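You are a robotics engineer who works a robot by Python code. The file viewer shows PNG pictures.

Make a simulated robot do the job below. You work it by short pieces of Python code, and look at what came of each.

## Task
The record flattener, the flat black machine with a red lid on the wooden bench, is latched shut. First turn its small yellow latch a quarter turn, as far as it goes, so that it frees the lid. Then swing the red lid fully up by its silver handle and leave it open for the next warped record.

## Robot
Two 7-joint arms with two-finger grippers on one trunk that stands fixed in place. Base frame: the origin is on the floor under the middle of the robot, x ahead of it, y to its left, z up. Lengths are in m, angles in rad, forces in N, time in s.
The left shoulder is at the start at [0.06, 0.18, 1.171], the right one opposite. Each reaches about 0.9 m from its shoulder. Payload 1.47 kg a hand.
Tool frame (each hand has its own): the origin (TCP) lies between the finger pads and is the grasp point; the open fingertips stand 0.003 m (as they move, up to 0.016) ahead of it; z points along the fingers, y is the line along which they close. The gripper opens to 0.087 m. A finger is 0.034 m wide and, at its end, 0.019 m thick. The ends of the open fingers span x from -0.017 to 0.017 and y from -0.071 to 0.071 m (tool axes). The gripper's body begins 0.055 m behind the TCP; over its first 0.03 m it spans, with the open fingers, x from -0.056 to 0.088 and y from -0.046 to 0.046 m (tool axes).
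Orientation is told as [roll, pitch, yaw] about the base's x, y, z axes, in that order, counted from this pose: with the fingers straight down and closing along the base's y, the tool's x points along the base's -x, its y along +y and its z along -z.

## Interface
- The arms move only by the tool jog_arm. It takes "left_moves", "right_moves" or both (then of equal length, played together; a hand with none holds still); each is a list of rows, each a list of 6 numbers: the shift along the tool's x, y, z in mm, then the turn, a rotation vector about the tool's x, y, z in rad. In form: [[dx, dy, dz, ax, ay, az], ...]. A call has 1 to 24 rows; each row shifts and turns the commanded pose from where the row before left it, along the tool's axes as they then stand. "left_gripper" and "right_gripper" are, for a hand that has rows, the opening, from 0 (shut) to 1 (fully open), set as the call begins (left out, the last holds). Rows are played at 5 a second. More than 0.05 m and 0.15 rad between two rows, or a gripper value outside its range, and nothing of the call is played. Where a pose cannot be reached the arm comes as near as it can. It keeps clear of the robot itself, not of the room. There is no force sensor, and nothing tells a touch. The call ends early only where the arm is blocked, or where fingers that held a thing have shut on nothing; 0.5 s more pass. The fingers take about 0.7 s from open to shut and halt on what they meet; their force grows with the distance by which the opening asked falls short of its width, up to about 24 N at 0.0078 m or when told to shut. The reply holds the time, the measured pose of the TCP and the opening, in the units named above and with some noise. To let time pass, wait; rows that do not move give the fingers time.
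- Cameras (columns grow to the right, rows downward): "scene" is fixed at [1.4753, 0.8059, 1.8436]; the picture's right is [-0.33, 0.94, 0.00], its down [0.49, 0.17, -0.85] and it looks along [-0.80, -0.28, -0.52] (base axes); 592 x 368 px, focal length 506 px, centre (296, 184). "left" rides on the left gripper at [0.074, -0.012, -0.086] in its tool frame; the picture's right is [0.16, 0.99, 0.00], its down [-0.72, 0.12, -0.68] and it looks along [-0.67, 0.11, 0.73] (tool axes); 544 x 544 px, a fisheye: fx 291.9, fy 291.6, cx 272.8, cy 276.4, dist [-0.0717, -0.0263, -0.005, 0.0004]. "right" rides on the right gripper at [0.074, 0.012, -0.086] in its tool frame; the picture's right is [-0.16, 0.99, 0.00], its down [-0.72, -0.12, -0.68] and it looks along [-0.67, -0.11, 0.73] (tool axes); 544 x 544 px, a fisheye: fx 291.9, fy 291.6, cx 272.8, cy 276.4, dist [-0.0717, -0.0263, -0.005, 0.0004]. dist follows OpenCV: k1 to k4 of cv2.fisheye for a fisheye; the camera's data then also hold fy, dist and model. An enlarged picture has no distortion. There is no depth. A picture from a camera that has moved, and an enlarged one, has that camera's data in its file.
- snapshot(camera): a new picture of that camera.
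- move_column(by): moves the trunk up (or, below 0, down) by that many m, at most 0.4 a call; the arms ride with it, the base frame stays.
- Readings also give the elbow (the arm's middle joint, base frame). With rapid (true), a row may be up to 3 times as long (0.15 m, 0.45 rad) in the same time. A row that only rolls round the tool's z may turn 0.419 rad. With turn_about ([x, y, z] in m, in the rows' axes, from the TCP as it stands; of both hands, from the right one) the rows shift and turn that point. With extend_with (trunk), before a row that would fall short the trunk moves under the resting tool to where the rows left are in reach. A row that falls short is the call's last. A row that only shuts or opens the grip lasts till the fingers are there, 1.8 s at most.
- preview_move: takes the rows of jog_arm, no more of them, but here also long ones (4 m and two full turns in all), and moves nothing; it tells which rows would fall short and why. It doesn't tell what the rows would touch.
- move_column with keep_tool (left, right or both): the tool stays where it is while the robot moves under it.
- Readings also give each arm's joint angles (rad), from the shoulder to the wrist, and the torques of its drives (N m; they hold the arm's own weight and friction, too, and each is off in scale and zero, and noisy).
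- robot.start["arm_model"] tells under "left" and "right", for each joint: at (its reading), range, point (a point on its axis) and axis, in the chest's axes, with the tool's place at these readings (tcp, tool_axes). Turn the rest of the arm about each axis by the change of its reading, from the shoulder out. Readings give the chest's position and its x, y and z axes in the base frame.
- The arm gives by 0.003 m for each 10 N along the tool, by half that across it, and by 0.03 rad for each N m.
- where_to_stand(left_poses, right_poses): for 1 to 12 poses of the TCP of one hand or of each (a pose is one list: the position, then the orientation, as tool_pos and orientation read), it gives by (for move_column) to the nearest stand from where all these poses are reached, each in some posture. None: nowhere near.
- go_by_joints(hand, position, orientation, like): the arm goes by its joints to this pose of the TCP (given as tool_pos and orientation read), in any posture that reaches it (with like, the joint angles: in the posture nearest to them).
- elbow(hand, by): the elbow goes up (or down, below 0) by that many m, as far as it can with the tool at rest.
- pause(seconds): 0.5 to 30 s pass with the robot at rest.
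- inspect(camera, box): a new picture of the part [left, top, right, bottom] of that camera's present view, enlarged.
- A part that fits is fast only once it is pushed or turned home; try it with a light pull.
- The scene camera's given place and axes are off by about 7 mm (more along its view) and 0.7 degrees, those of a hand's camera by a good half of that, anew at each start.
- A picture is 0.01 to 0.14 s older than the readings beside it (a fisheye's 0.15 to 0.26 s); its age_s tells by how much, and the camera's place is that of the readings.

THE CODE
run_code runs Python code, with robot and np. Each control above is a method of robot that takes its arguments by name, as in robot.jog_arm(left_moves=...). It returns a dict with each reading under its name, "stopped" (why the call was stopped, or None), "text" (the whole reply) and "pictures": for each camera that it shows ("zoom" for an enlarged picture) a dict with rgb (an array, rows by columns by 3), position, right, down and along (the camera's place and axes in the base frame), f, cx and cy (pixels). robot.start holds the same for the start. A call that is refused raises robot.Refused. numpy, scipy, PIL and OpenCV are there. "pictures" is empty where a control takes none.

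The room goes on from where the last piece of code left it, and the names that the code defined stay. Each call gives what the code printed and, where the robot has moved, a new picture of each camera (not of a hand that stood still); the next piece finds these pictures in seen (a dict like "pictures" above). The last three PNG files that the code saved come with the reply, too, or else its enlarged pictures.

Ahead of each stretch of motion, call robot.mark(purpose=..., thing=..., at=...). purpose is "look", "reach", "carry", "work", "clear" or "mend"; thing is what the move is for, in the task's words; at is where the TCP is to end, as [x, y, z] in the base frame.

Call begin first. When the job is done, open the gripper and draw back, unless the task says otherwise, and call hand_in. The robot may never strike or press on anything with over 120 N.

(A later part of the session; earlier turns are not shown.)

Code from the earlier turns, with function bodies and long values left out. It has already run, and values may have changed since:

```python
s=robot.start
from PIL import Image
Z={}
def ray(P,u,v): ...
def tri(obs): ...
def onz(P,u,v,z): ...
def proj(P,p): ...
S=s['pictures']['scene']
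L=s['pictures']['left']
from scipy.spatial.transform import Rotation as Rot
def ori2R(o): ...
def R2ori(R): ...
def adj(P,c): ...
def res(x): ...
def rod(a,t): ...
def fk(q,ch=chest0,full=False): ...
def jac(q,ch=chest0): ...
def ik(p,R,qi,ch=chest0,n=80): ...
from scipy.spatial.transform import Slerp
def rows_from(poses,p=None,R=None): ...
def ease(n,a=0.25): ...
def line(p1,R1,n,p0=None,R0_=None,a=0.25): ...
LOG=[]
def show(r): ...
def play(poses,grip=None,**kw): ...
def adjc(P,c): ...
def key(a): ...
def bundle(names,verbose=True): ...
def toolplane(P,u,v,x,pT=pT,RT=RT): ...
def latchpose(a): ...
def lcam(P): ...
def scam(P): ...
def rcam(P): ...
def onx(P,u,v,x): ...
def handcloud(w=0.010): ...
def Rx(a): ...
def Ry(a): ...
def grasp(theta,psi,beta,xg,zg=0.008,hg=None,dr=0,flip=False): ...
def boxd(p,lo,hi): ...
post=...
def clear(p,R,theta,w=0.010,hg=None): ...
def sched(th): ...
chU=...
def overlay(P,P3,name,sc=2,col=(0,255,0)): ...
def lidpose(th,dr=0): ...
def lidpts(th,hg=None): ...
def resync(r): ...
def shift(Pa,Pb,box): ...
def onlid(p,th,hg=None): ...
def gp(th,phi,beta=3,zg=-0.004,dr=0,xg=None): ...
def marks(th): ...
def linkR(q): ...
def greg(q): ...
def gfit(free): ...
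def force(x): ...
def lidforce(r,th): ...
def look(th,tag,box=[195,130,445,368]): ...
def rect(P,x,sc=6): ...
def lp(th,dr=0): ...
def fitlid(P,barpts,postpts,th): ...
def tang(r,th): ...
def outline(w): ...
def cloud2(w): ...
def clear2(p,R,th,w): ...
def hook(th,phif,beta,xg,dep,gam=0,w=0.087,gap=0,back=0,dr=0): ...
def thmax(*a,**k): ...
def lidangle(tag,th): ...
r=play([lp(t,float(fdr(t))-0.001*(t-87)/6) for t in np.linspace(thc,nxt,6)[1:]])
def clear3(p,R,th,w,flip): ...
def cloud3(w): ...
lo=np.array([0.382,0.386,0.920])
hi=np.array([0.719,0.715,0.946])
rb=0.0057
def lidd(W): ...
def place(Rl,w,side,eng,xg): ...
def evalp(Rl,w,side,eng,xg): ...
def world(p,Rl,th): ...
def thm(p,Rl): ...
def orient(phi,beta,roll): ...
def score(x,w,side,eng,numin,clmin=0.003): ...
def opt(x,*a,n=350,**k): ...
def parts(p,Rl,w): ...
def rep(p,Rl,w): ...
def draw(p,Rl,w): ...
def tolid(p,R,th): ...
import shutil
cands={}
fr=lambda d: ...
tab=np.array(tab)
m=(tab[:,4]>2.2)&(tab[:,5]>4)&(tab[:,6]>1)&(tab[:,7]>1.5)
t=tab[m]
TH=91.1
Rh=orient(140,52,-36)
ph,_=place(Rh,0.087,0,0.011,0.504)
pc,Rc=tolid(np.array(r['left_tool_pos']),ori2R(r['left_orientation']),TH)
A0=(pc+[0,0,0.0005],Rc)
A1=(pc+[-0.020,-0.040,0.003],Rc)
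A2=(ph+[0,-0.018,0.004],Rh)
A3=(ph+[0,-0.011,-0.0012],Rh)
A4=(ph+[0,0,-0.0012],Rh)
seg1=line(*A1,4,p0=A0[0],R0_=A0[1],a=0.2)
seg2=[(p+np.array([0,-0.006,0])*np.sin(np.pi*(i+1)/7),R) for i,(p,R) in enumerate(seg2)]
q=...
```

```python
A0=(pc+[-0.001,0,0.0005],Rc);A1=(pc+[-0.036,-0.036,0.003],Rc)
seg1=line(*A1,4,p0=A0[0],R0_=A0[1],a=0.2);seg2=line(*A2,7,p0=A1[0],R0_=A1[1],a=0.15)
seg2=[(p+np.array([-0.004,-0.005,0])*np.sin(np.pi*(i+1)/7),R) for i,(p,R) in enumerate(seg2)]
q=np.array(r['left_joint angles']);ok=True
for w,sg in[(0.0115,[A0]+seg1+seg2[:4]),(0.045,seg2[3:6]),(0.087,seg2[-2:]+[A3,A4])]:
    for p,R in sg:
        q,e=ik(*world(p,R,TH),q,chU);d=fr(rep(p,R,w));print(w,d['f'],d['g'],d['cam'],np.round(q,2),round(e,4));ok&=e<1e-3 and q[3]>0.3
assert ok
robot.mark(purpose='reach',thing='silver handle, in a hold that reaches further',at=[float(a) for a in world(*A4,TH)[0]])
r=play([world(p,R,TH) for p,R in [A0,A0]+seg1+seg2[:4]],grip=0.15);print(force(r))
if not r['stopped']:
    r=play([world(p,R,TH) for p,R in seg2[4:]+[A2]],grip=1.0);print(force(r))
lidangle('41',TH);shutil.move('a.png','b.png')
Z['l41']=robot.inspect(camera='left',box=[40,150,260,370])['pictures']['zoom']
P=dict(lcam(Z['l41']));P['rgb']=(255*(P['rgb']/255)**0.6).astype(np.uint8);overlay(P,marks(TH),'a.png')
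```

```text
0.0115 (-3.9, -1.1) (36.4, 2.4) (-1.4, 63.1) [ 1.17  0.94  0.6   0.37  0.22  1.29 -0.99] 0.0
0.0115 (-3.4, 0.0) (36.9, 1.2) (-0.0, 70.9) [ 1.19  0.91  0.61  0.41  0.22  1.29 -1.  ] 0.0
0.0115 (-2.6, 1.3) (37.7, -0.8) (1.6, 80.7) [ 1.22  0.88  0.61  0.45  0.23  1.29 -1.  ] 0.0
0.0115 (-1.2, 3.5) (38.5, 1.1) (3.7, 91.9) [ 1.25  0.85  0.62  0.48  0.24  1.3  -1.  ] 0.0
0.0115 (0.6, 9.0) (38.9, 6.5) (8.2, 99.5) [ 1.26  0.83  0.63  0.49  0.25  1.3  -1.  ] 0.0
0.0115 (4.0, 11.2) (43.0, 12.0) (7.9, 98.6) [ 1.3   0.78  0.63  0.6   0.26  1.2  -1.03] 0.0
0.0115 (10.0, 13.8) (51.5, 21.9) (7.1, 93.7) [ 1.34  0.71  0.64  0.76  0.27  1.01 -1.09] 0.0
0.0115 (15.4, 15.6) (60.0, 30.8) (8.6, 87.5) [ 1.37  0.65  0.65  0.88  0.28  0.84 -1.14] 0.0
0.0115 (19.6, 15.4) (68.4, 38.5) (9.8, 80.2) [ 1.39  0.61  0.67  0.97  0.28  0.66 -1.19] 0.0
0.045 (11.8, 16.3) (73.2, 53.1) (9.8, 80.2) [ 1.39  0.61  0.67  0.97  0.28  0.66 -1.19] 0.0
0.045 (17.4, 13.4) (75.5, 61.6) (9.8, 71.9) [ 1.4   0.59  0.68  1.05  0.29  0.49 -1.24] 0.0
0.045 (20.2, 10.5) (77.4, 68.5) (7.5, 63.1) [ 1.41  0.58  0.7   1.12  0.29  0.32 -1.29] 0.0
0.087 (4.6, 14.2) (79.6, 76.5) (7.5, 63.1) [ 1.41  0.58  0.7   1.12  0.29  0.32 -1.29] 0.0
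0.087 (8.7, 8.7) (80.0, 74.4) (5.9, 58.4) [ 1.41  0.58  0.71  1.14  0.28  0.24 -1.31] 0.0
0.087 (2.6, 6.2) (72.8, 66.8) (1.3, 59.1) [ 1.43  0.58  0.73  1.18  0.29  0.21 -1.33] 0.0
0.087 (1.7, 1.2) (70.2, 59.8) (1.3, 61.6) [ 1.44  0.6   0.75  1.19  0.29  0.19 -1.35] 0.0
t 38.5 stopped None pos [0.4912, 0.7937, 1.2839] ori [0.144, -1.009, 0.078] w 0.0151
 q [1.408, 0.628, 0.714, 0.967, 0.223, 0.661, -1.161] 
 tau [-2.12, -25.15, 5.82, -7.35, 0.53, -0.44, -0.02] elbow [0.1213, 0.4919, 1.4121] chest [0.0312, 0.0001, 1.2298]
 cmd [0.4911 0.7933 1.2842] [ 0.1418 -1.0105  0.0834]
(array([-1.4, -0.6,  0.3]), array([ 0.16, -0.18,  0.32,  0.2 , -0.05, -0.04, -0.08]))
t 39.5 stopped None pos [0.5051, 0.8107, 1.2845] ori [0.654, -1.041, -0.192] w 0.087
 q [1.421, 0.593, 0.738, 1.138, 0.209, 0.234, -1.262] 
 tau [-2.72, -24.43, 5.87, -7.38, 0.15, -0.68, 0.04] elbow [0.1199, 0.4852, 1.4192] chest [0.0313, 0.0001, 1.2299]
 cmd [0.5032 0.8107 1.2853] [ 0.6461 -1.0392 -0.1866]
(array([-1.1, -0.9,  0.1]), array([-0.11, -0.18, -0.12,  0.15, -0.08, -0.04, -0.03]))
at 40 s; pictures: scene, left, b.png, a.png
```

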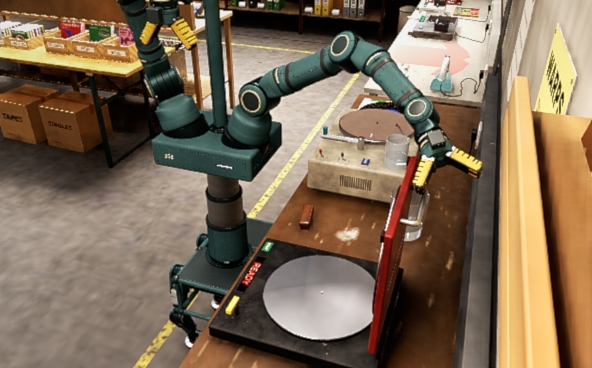

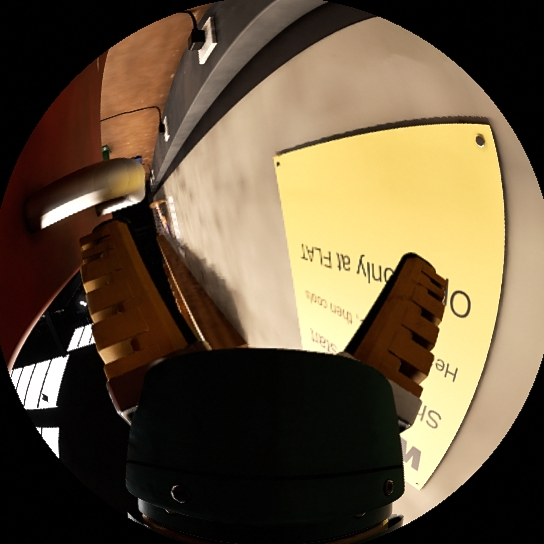

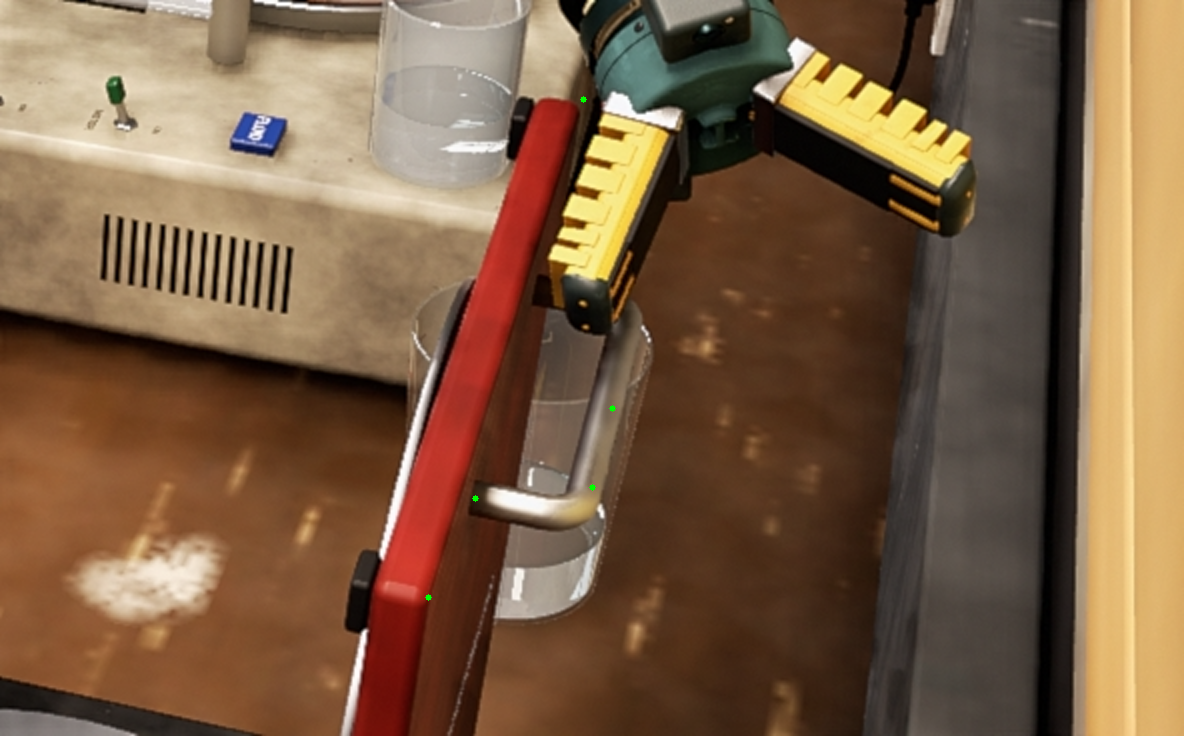

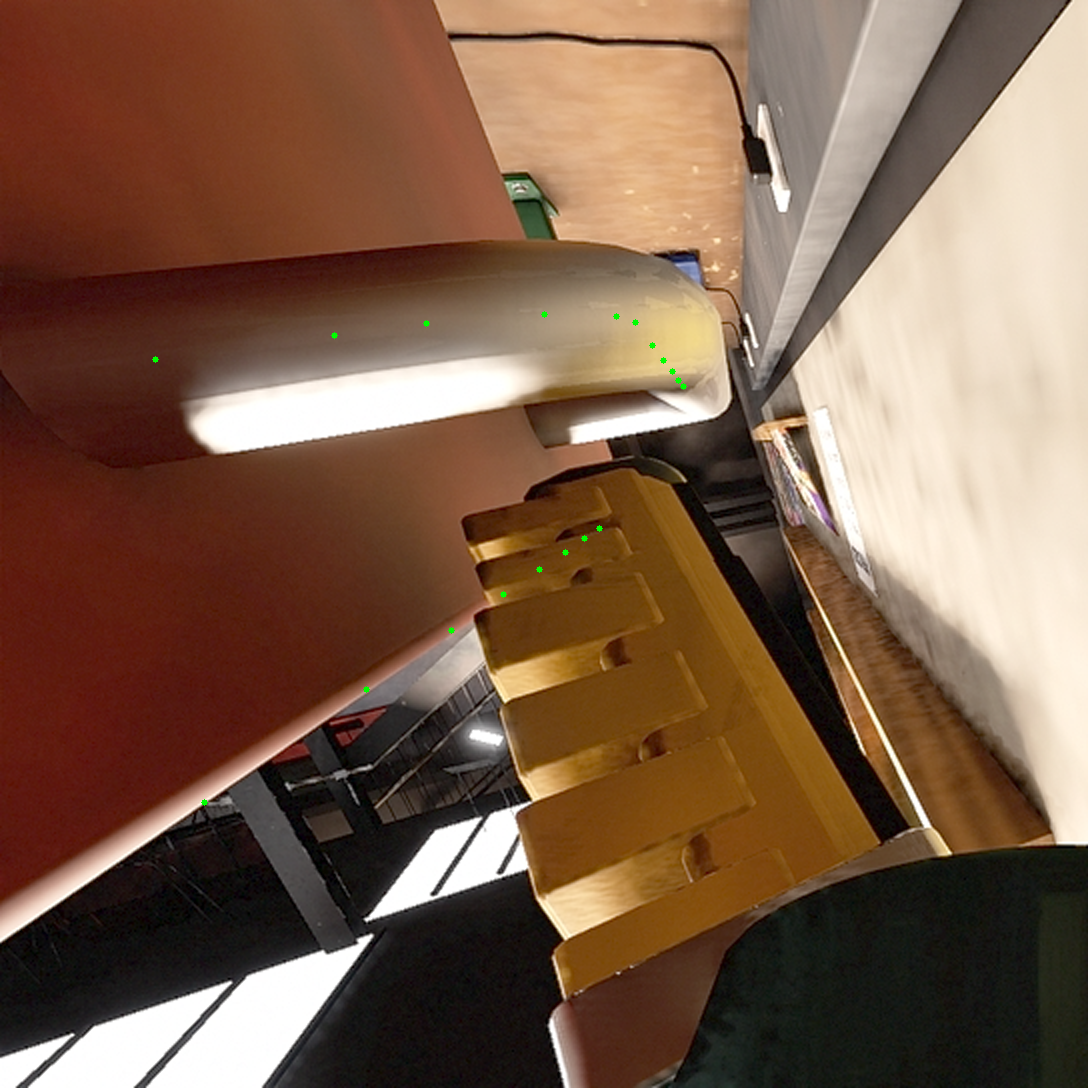

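```python
Z['L42']=seen['left']
Z['l42']=robot.inspect(camera='left',box=[260,80,520,240])['pictures']['zoom']
print(tri([(lcam(Z['L42']),275,155),(lcam(Z['l2']),245,149)]),tri([(lcam(Z['L42']),491,123),(lcam(Z['l2']),349,78)]))
print(tri([(lcam(Z['L42']),279,164),(lcam(Z['l2']),250,152)]),tri([(lcam(Z['L42']),481,141),(lcam(Z['l2']),347,87)]))
for t in(91,95,98,100,102,104,106):
    W=parts(*world(ph,Rh,t),0.087);g=W['g'];print(t,g[g[:,1].argmax()],{k:round(float(v[:,1].max()),4) for k,v in W.items()})
W=parts(np.array(r['left_tool_pos']),ori2R(r['left_orientation']),0.087)
overlay(scam(Z['sc41']),np.vstack([W['g'][:48:2],W['g'][-48::2],W['f'][:48:2],W['f'][-48::2]]),'a.png')
Image.fromarray(Z['l42']['rgb']).save('b.png')
```

```text
(array([0.7472, 0.947 , 1.2184]), array([0.0036, 0.0036])) (array([0.4449, 0.9299, 1.2243]), array([0.0009, 0.0009]))
(array([0.7366, 0.945 , 1.2325]), array([0.0032, 0.0032])) (array([0.4567, 0.9261, 1.237 ]), array([0.0003, 0.0003]))
91 [0.4679 0.8652 1.2794] {'f': 0.7671, 'g': 0.8652, 'body': 0.8105, 'box': 0.7927, 'cam': 0.7833}
95 [0.4679 0.8885 1.2683] {'f': 0.7897, 'g': 0.8885, 'body': 0.8356, 'box': 0.8194, 'cam': 0.8028}
98 [0.4809 0.9057 1.2815] {'f': 0.8068, 'g': 0.9057, 'body': 0.854, 'box': 0.8393, 'cam': 0.8172}
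100 [0.4809 0.9175 1.2747] {'f': 0.8189, 'g': 0.9175, 'body': 0.8661, 'box': 0.8529, 'cam': 0.8266}
102 [0.4809 0.929  1.2675] {'f': 0.8309, 'g': 0.929, 'body': 0.878, 'box': 0.8663, 'cam': 0.836}
104 [0.4809 0.9403 1.2599] {'f': 0.8427, 'g': 0.9403, 'body': 0.8897, 'box': 0.8796, 'cam': 0.8472}
106 [0.476  0.9514 1.2576] {'f': 0.8543, 'g': 0.9514, 'body': 0.9013, 'box': 0.8926, 'cam': 0.8584}
at 40 s; pictures: a.png, b.png
```

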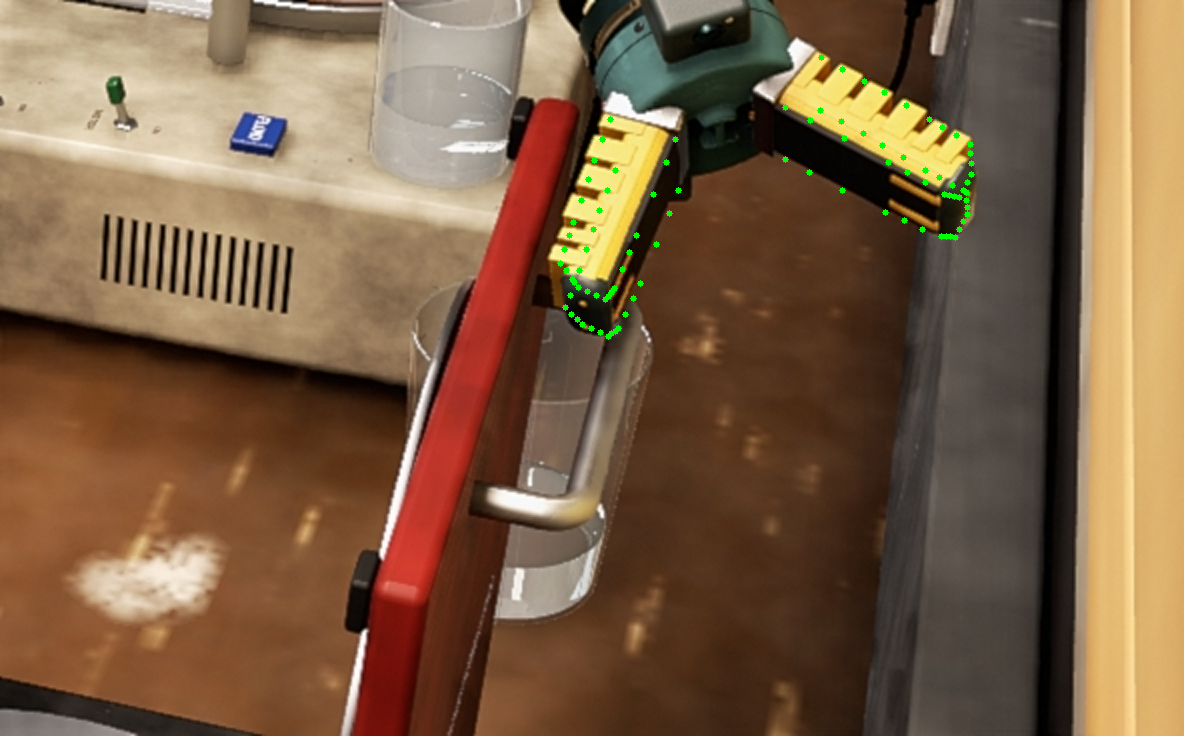

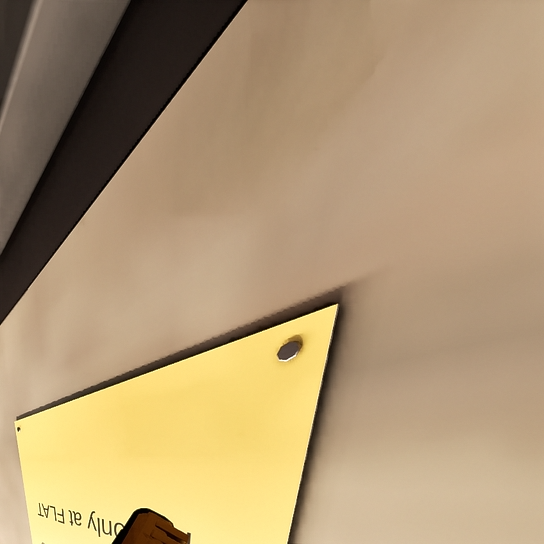

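```python
def byt(t): return [x for x in LOG if abs(x['time_s']-t)<0.05][0]
print(tri([(lcam(Z['L42']),275,155),(lcam(Z['l2']),245,149),(lcam(byt(29.5)['pictures']['left']),466,347),(lcam(byt(31.4)['pictures']['left']),444,338),(lcam(byt(33.5)['pictures']['left']),416,328)]))
robot.mark(purpose='reach',thing='silver handle, in a hold that reaches further',at=[float(a) for a in world(*A4,TH)[0]])
r=play([world(ph+[0,-0.013,-0.001],Rh,TH),world(ph+[0,-0.006,-0.0015],Rh,TH),world(ph+[0,0.001,-0.0012],Rh,TH)]);print(lidforce(r,TH))
def view(tag,th):
    lidangle(tag,th);shutil.move('a.png','b.png')
    Z['l'+tag]=robot.inspect(camera='left',box=[40,150,260,370])['pictures']['zoom']
    P=dict(lcam(Z['l'+tag]));P['rgb']=(255*(P['rgb']/255)**0.6).astype(np.uint8);overlay(P,marks(th),'a.png')
if np.linalg.norm(force(r)[0])<12:
    robot.mark(purpose='work',thing='red lid, by its silver handle',at=[float(a) for a in world(ph,Rh,101)[0]])
    r=play([world(ph+[0,0.002,0],Rh,t) for t in(92.3,94,95.8,97)]);thc=97;print(lidforce(r,95))
    view('43',95)
else: view('43',TH)
```

```text
Traceback (most recent call last):
  File "code52", line 3, in <module>
    print(tri([(lcam(Z['L42']),275,155),(lcam(Z['l2']),245,149),(lcam(byt(29.5)['pictures']['left']),466,347),(lcam(byt(31.4)['pictures']['left']),444,338),(lcam(byt(33.5)['pictures']['left']),416,328)]))
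                                                                      ~~~~~~~~~~~~~~~~~~~~~^^^^^^^^
KeyError: 'left'
at 40 s; pictures: none, as the robot has not moved
```

```python
def camfrom(x):
    p=np.array(x['left_tool_pos']);R=ori2R(x['left_orientation']);Ri=ori2R(s['left_orientation']);M=R@Ri.T;Q=dict(L)
    Q['position']=p+M@(L['position']-s['left_tool_pos'])
    for a in('right','down','along'):Q[a]=M@L[a]
    return lcam(Q)
print(tri([(lcam(Z['L42']),275,155),(lcam(Z['l2']),245,149),(camfrom(byt(29.5)),466,347),(camfrom(byt(31.4)),444,338),(camfrom(byt(33.5)),416,328)]))
r=play([world(ph+[0,-0.013,-0.001],Rh,TH),world(ph+[0,-0.006,-0.0015],Rh,TH),world(ph+[0,0.001,-0.0012],Rh,TH)]);print(lidforce(r,TH))
def view(tag,th):
    lidangle(tag,th);shutil.move('a.png','b.png')
    Z['l'+tag]=robot.inspect(camera='left',box=[40,150,260,370])['pictures']['zoom']
    P=dict(lcam(Z['l'+tag]));P['rgb']=(255*(P['rgb']/255)**0.6).astype(np.uint8);overlay(P,marks(th),'a.png')
if np.linalg.norm(force(r)[0])<12:
    robot.mark(purpose='work',thing='red lid, by its silver handle',at=[float(a) for a in world(ph,Rh,101)[0]])
    r=play([world(ph+[0,0.002,0],Rh,t) for t in(92.3,94,95.8,97)]);thc=97;print(lidforce(r,95))
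    view('43',95)
else: view('43',TH)
```

```text
(array([0.7452, 0.9418, 1.2176]), array([0.0072, 0.0003, 0.0071, 0.0006, 0.0078]))
t 40.5 stopped None pos [0.5049, 0.8049, 1.2661] ori [0.654, -1.041, -0.191] w 0.087
 q [1.452, 0.611, 0.78, 1.189, 0.209, 0.182, -1.292] 
 tau [-3.27, -23.83, 6.21, -7.61, 0.17, -0.61, 0.04] elbow [0.1131, 0.4884, 1.4183] chest [0.0313, 0.0001, 1.2298]
 cmd [0.5032 0.8051 1.2665] [ 0.6461 -1.0392 -0.1866]
Fx 0.3 radial out 0.0 tangential 0.1
t 41.7 stopped None pos [0.5063, 0.8299, 1.2571] ori [0.415, -1.049, -0.006] w 0.0876
 q [1.356, 0.7, 0.668, 0.949, 0.201, 0.408, -1.196] 
 tau [3.2, -23.89, 1.62, -12.95, -0.35, -3.55, -0.19] elbow [0.1367, 0.4995, 1.3878] chest [0.0302, -0.0021, 1.2288]
 cmd [0.5032 0.8393 1.2545] [ 0.4419 -1.0494 -0.0098]
Fx 3.4 radial out 2.4 tangential 20.3
at 42 s; pictures: scene, right, left, b.png, a.png
```

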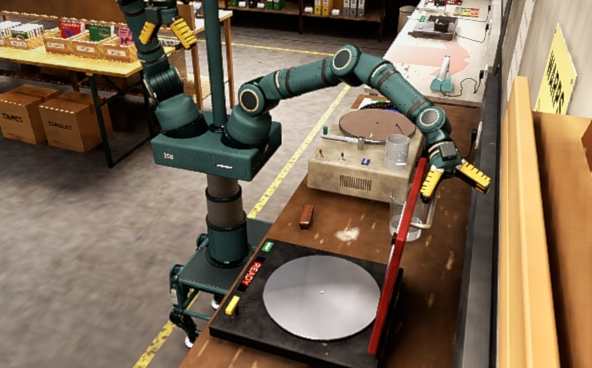

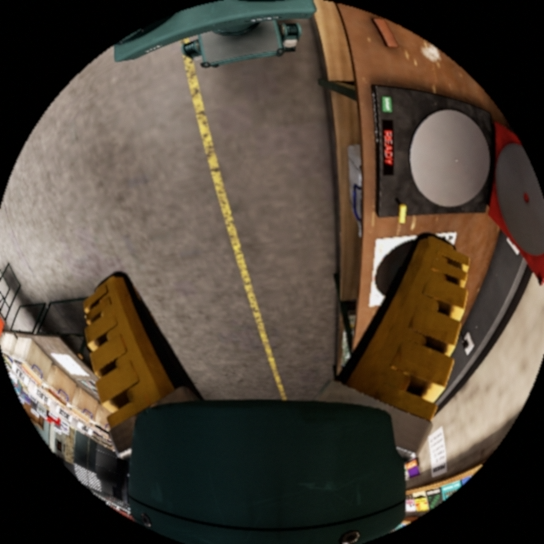

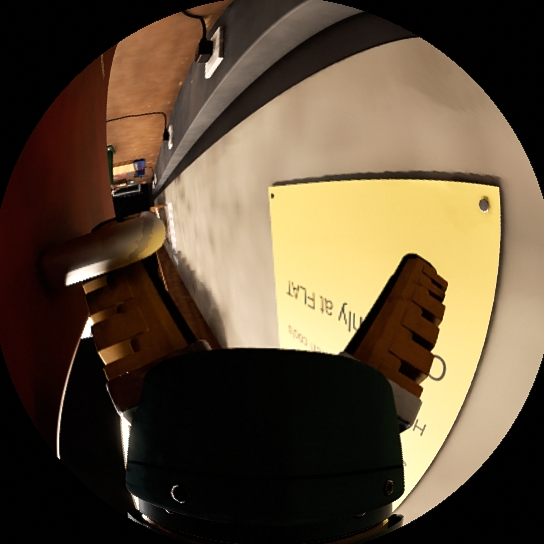

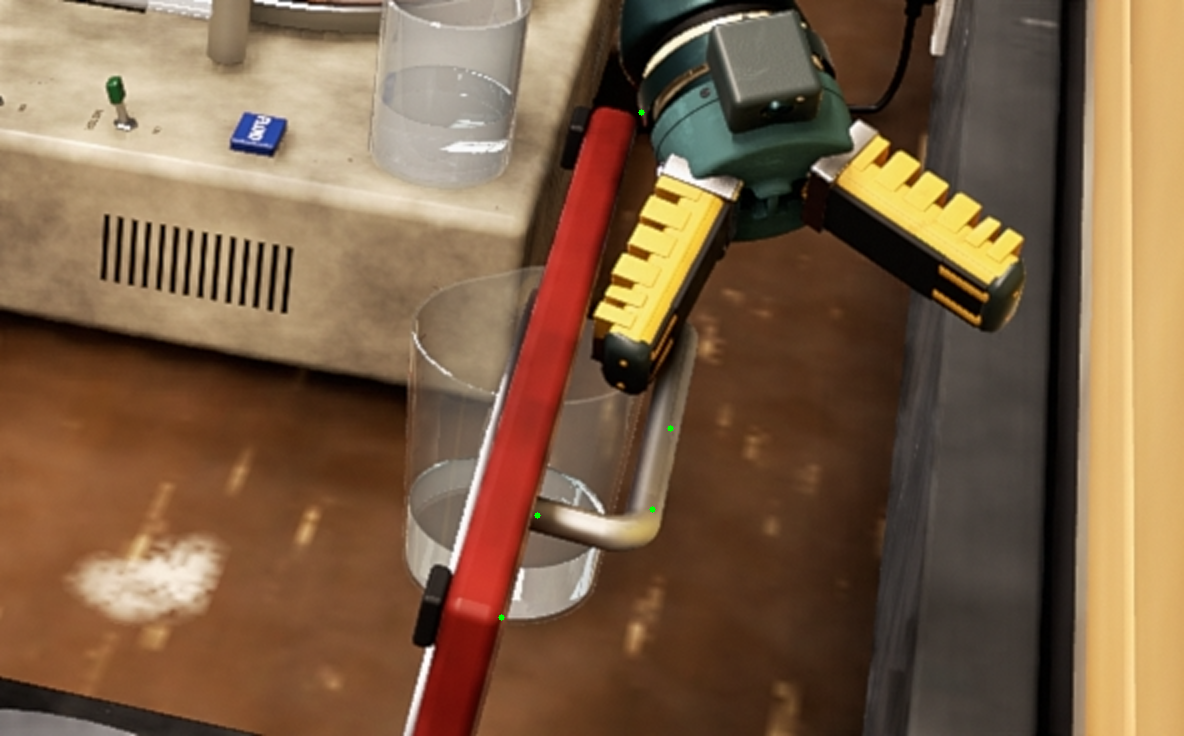

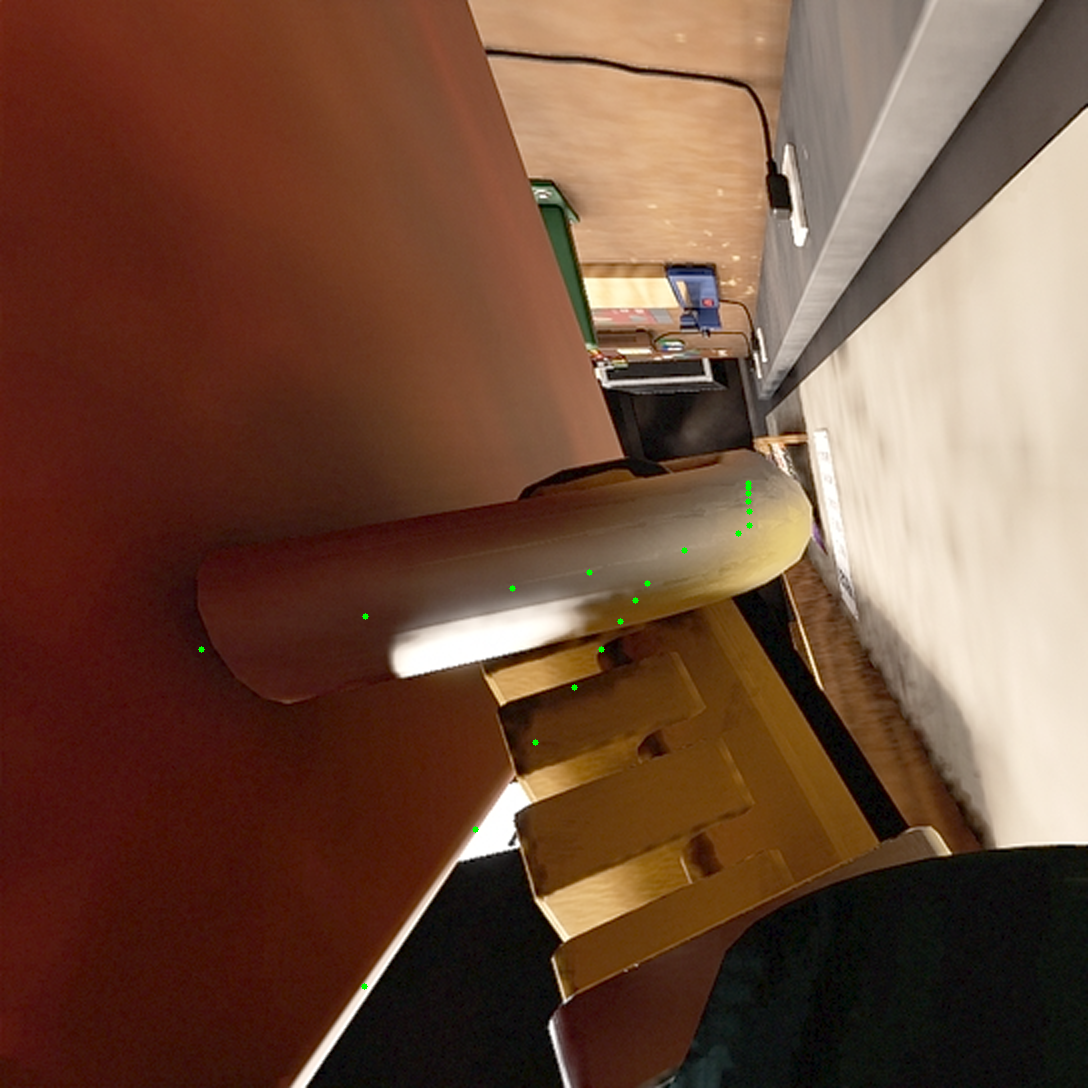

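```python
r=play([world(ph+[0,0.002,0],Rh,t) for t in(97.5,98)]);thc=98;print(lidforce(r,95))
view('44',95)
print(shift(Z['sc43'],Z['sc44'],(200,270,265,335)))
P=scam(Z['sc44']);print(proj(P,onlid([0.717,0.39,0.94],96))-proj(P,onlid([0.717,0.39,0.94],95)))
```

```text
t 42.6 stopped None pos [0.5062, 0.8313, 1.2553] ori [0.358, -1.047, 0.032] w 0.0876
 q [1.339, 0.717, 0.651, 0.906, 0.197, 0.457, -1.175] 
 tau [6.21, -26.02, 0.49, -15.79, -0.42, -5.5, -0.19] elbow [0.1393, 0.5045, 1.3836] chest [0.0295, -0.0054, 1.23]
 cmd [0.5032 0.8447 1.2524] [ 0.4068 -1.0493  0.0205]
Fx 5.2 radial out 6.4 tangential 29.6
(array([0.014 , 0.0169], dtype=float32), 0.9996890425682068)
[9.3216 2.7024]
at 43 s; pictures: scene, left, b.png, a.png
```

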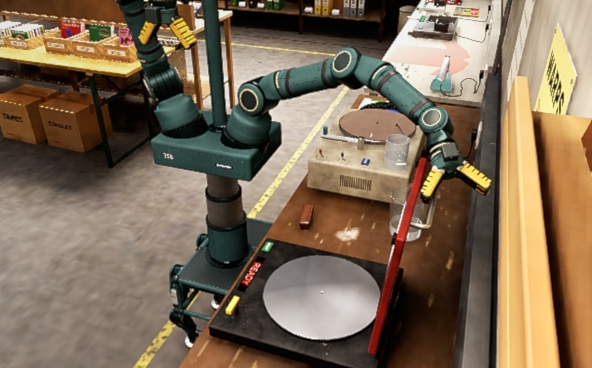

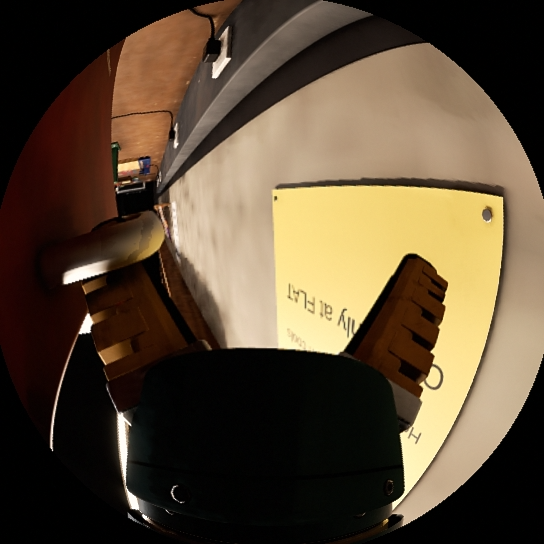

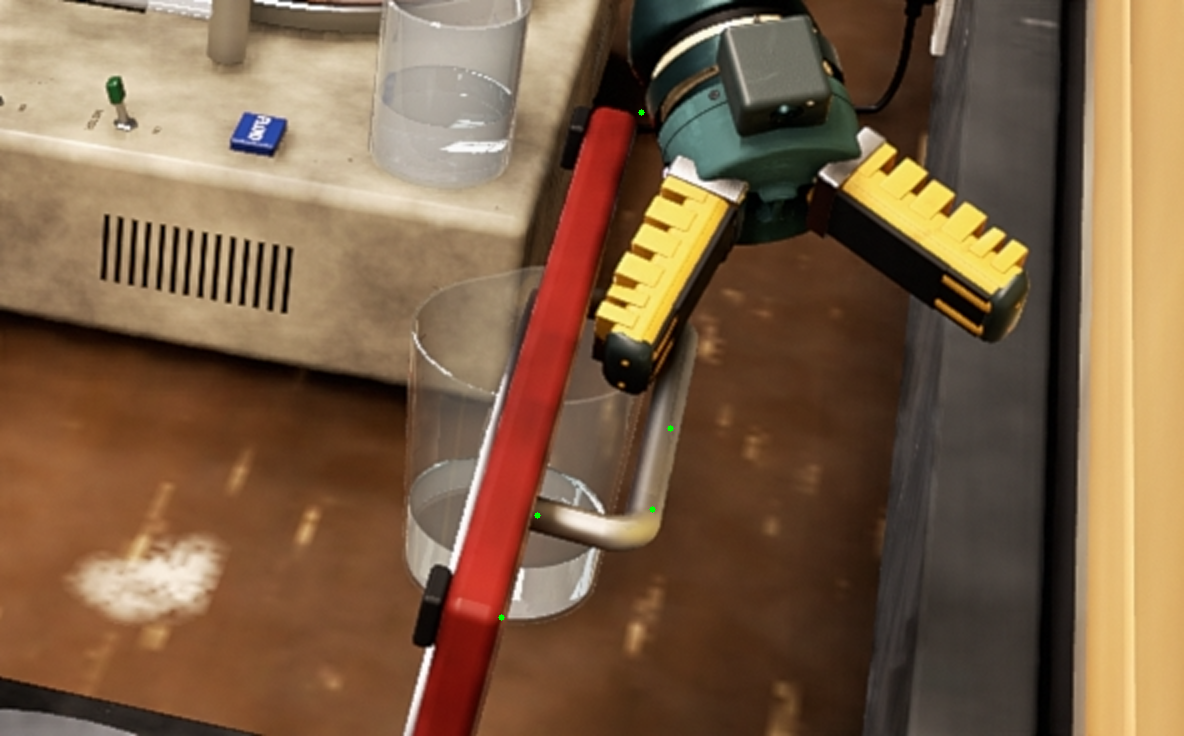

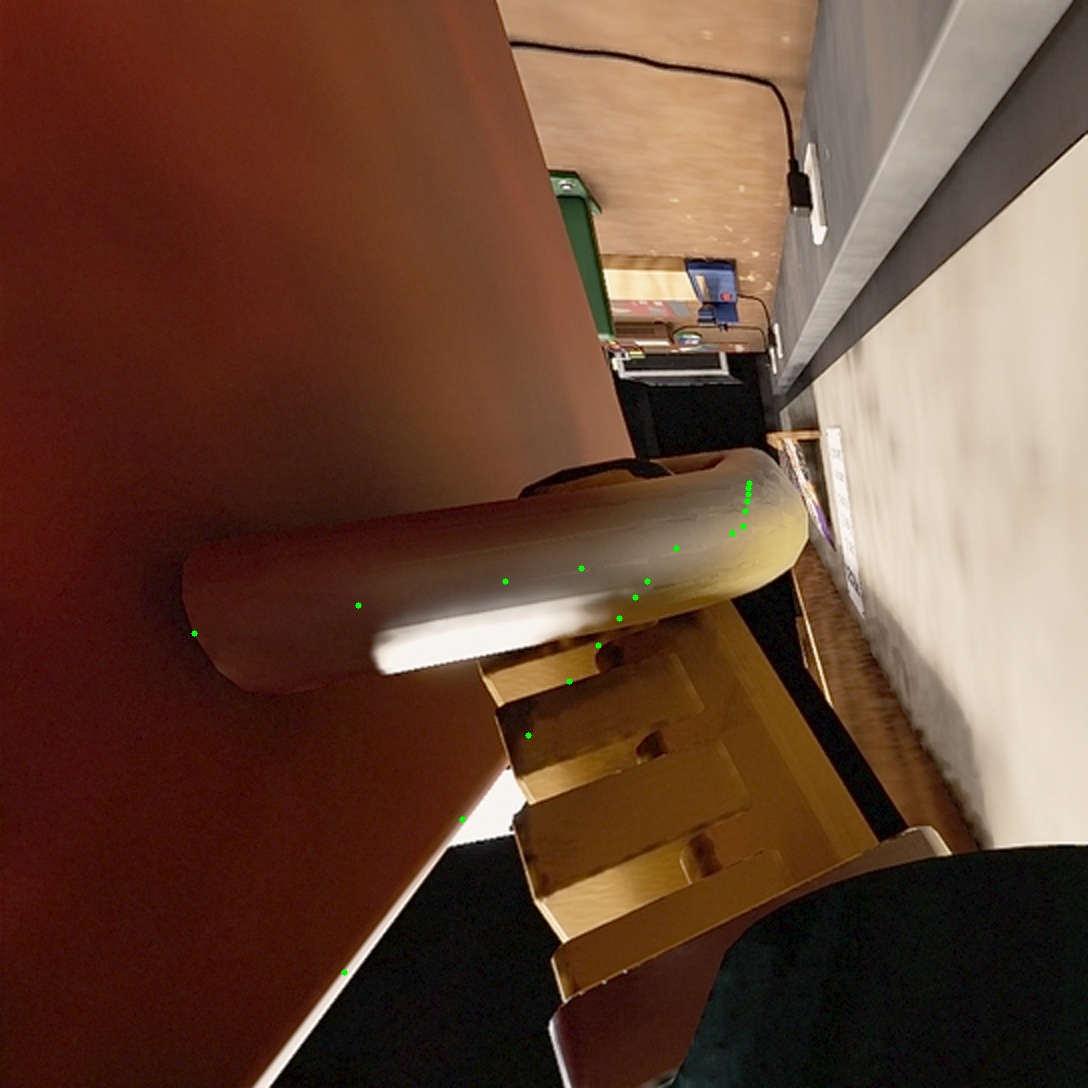

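```python
TH=95.1
out=[world(ph+[0,0.001,0.001],Rh,TH),world(ph+[-0.002,-0.006,0.0005],Rh,TH),world(ph+[-0.009,-0.022,0.003],Rh,TH),world(ph+[-0.027,-0.048,0.007],Rh,TH),world(ph+[-0.053,-0.074,0.002],Rh,TH)]
pe=np.array([0.37,0.55,1.38]);Re=ori2R([0.1,-0.3,0.0])
sl=Slerp([0,1],Rot.from_matrix([out[-1][1],Re]));p0=out[-1][0];c1=p0+[-0.055,-0.04,0.075]
v=np.array([0.9,1,1,1,1,1,1,1,0.85,0.6,0.3]);tt=np.cumsum(v)/v.sum()
dense=np.linspace(0,1,200);B=np.array([(1-t)**2*p0+2*t*(1-t)*c1+t*t*pe for t in dense]);sL=np.r_[0,np.cumsum(np.linalg.norm(np.diff(B,axis=0),axis=1))]
out+=[(np.array([np.interp(t*sL[-1],sL,B[:,k]) for k in range(3)]),sl(min(t,1)).as_matrix()) for t in tt]
q=np.array(r['left_joint angles']);ok=True
for i,(p,R) in enumerate(out):
    q,e=ik(p,R,q,chU);d=fr(rep(*tolid(p,R,TH),0.087));ym=max(v[:,1].max() for v in parts(p,R,0.087).values());print(p,d['f'],d['g'][0],d['body'][0],d['cam'][0],round(ym,3),np.round(q,2))
    ok&=ym<0.925 and (i<4 or min(v[0] for v in d.values())>20)
print(robot.preview_move(left_moves=rows_from(out))['text'],ok)
if ok:
    robot.mark(purpose='clear',thing='silver handle of the red lid',at=[float(a) for a in pe])
    r=play(out,grip=1.0)
    lidangle('45',95)
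    print(shift(Z['sc44'],Z['sc45'],(200,270,265,335)))
    Z['s46']=robot.inspect(camera='scene',box=[200,265,296,325])['pictures']['zoom']
    print('latch',shift(Z['s14'],Z['s46'],(150,185,225,310)))
    Image.fromarray(Z['s46']['rgb']).save('b.png')
    S2=robot.snapshot(camera='scene')['pictures']['scene']
    Image.fromarray(np.hstack([S['rgb'][60:,170:500],S2['rgb'][60:,170:500]])).resize((1320,616),Image.LANCZOS).save('c.png')
```

```text
[0.5032 0.8299 1.2593] (3.9, -1.2) 72.2 10.8 3.1 0.89 [ 1.38  0.67  0.69  1.02  0.21  0.33 -1.23]
[0.5012 0.83   1.2663] (3.7, 2.0) 73.1 15.5 3.9 0.89 [ 1.38  0.66  0.69  1.02  0.21  0.34 -1.22]
[0.4942 0.8339 1.2821] (8.2, 12.7) 80.6 29.4 8.5 0.894 [ 1.39  0.64  0.68  0.99  0.21  0.38 -1.21]
[0.4762 0.8402 1.3076] (21.1, 37.2) 97.3 52.1 23.4 0.9 [ 1.41  0.61  0.68  0.96  0.22  0.44 -1.2 ]
[0.4502 0.8375 1.3339] (42.2, 64.2) 111.3 71.3 39.1 0.898 [ 1.49  0.55  0.72  1.    0.25  0.48 -1.21]
[0.4349 0.8216 1.3535] (58.6, 86.4) 120.0 88.0 61.4 0.883 [ 1.49  0.47  0.67  1.02  0.23  0.58 -1.15]
[0.4206 0.7964 1.3689] (71.6, 107.3) 127.5 106.4 89.2 0.858 [ 1.5   0.38  0.65  1.08  0.21  0.66 -1.11]
[0.4092 0.7672 1.3786] (84.4, 129.1) 128.3 122.3 113.8 0.83 [ 1.52  0.29  0.63  1.16  0.19  0.73 -1.07]
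[0.4001 0.7361 1.3843] (103.0, 152.4) 124.0 138.7 139.2 0.8 [ 1.52  0.21  0.61  1.23  0.17  0.79 -1.04]
[0.3926 0.7042 1.3872] (125.3, 177.4) 121.3 155.4 162.0 0.77 [ 1.52  0.13  0.61  1.3   0.15  0.85 -1.01]
[0.3864 0.6719 1.3881] (150.3, 203.3) 119.9 171.2 183.1 0.739 [ 1.51  0.06  0.6   1.37  0.12  0.91 -0.97]
[0.3811 0.6395 1.3874] (177.4, 228.6) 123.1 185.9 204.8 0.707 [ 1.5   0.    0.61  1.43  0.09  0.97 -0.94]
[0.3765 0.6069 1.3855] (205.8, 254.1) 132.9 200.1 227.0 0.676 [ 1.49 -0.05  0.62  1.48  0.05  1.03 -0.9 ]
[0.3732 0.5793 1.3831] (229.9, 276.6) 145.7 213.0 246.0 0.649 [ 1.48 -0.09  0.64  1.53  0.02  1.08 -0.86]
[0.371  0.5598 1.3811] (246.6, 292.8) 156.6 222.9 259.5 0.63 [ 1.47 -0.12  0.65  1.56  0.    1.12 -0.84]
[0.37 0.55 1.38] (254.7, 300.8) 162.6 227.9 266.3 0.62 [ 1.47 -0.13  0.66  1.58 -0.01  1.14 -0.83]
every row is in reach True
t 46.2 stopped None pos [0.3688, 0.5517, 1.3802] ori [0.104, -0.304, -0.001] w 0.0867
 q [1.405, -0.124, 0.607, 1.576, -0.023, 1.134, -0.817] 
 tau [-2.07, -12.11, 2.2, -8.66, 0.08, -0.15, 0.08] elbow [0.0799, 0.2868, 1.5745] chest [0.0308, -0.0005, 1.2293]
 cmd [0.37 0.55 1.38] [ 0.1 -0.3 -0. ]
(array([-0.0027,  0.0155], dtype=float32), 0.9978184700012207)
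latch (array([0.0959, 0.0909], dtype=float32), 0.9988077282905579)
at 46 s; pictures: scene, right, left, a.png, b.png, c.png
```

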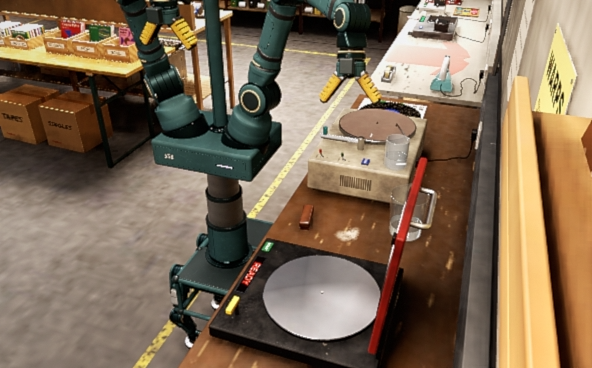

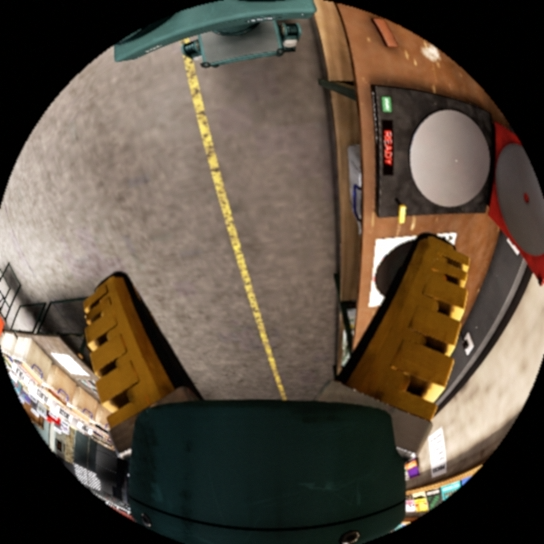

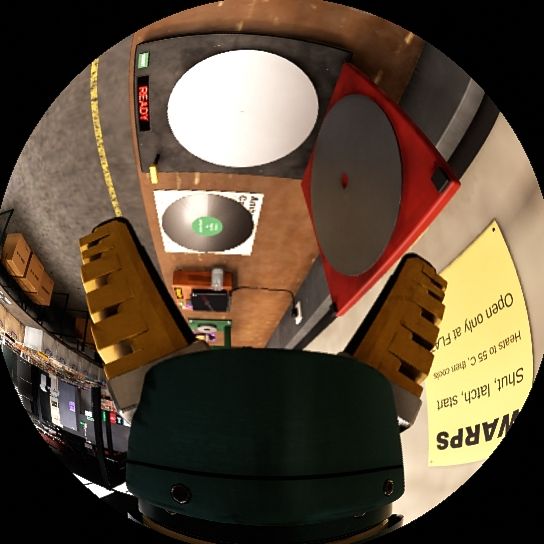

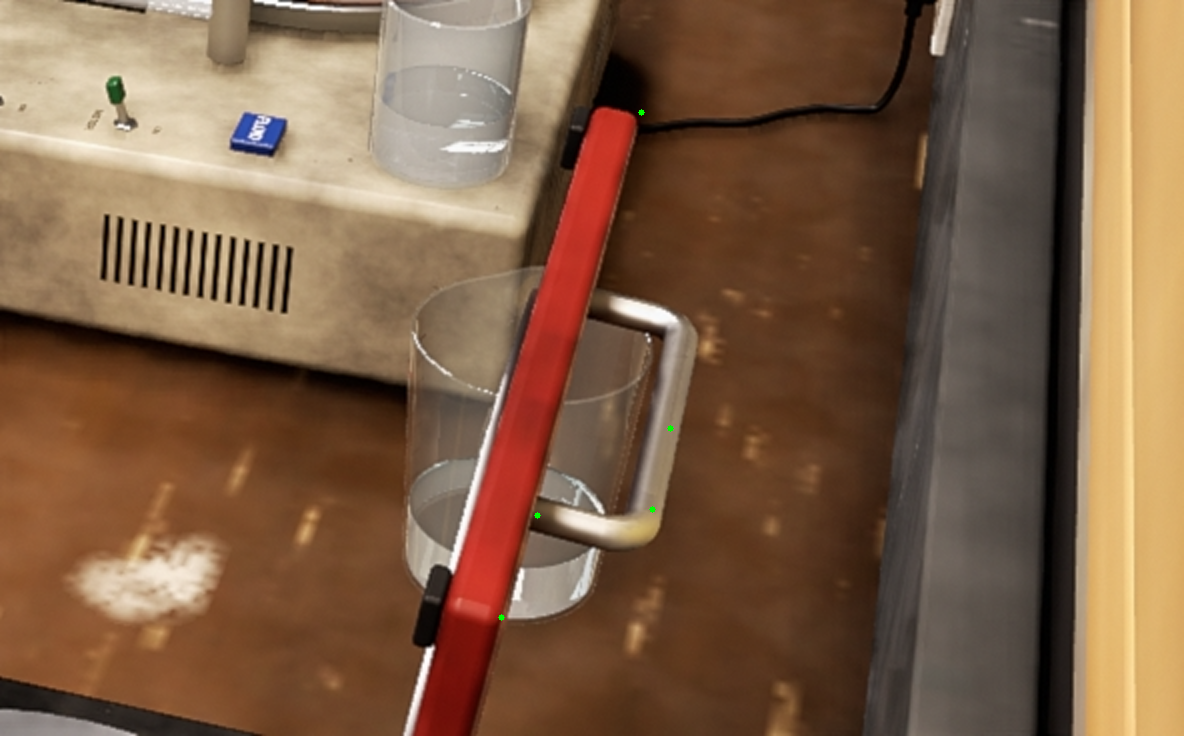

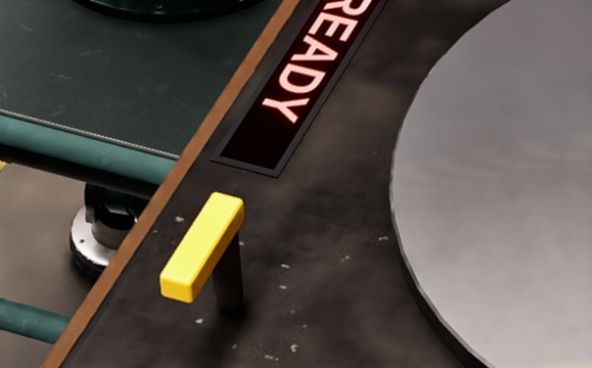

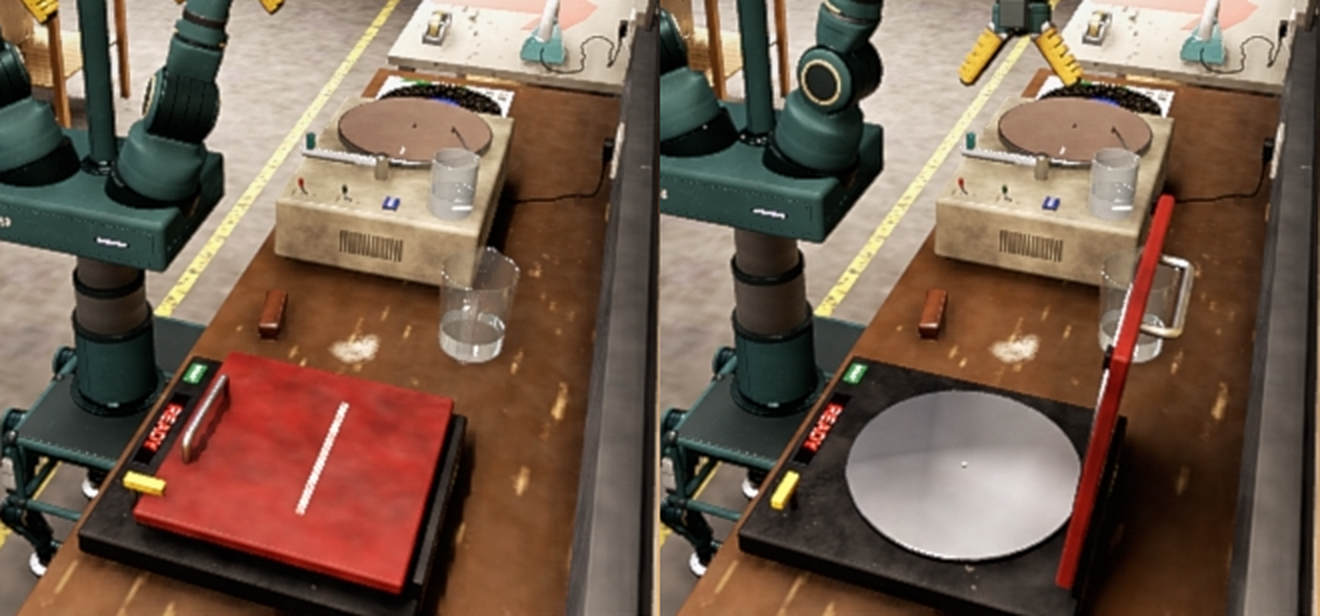

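Request:
hand_in()

```text
Handed in.
```

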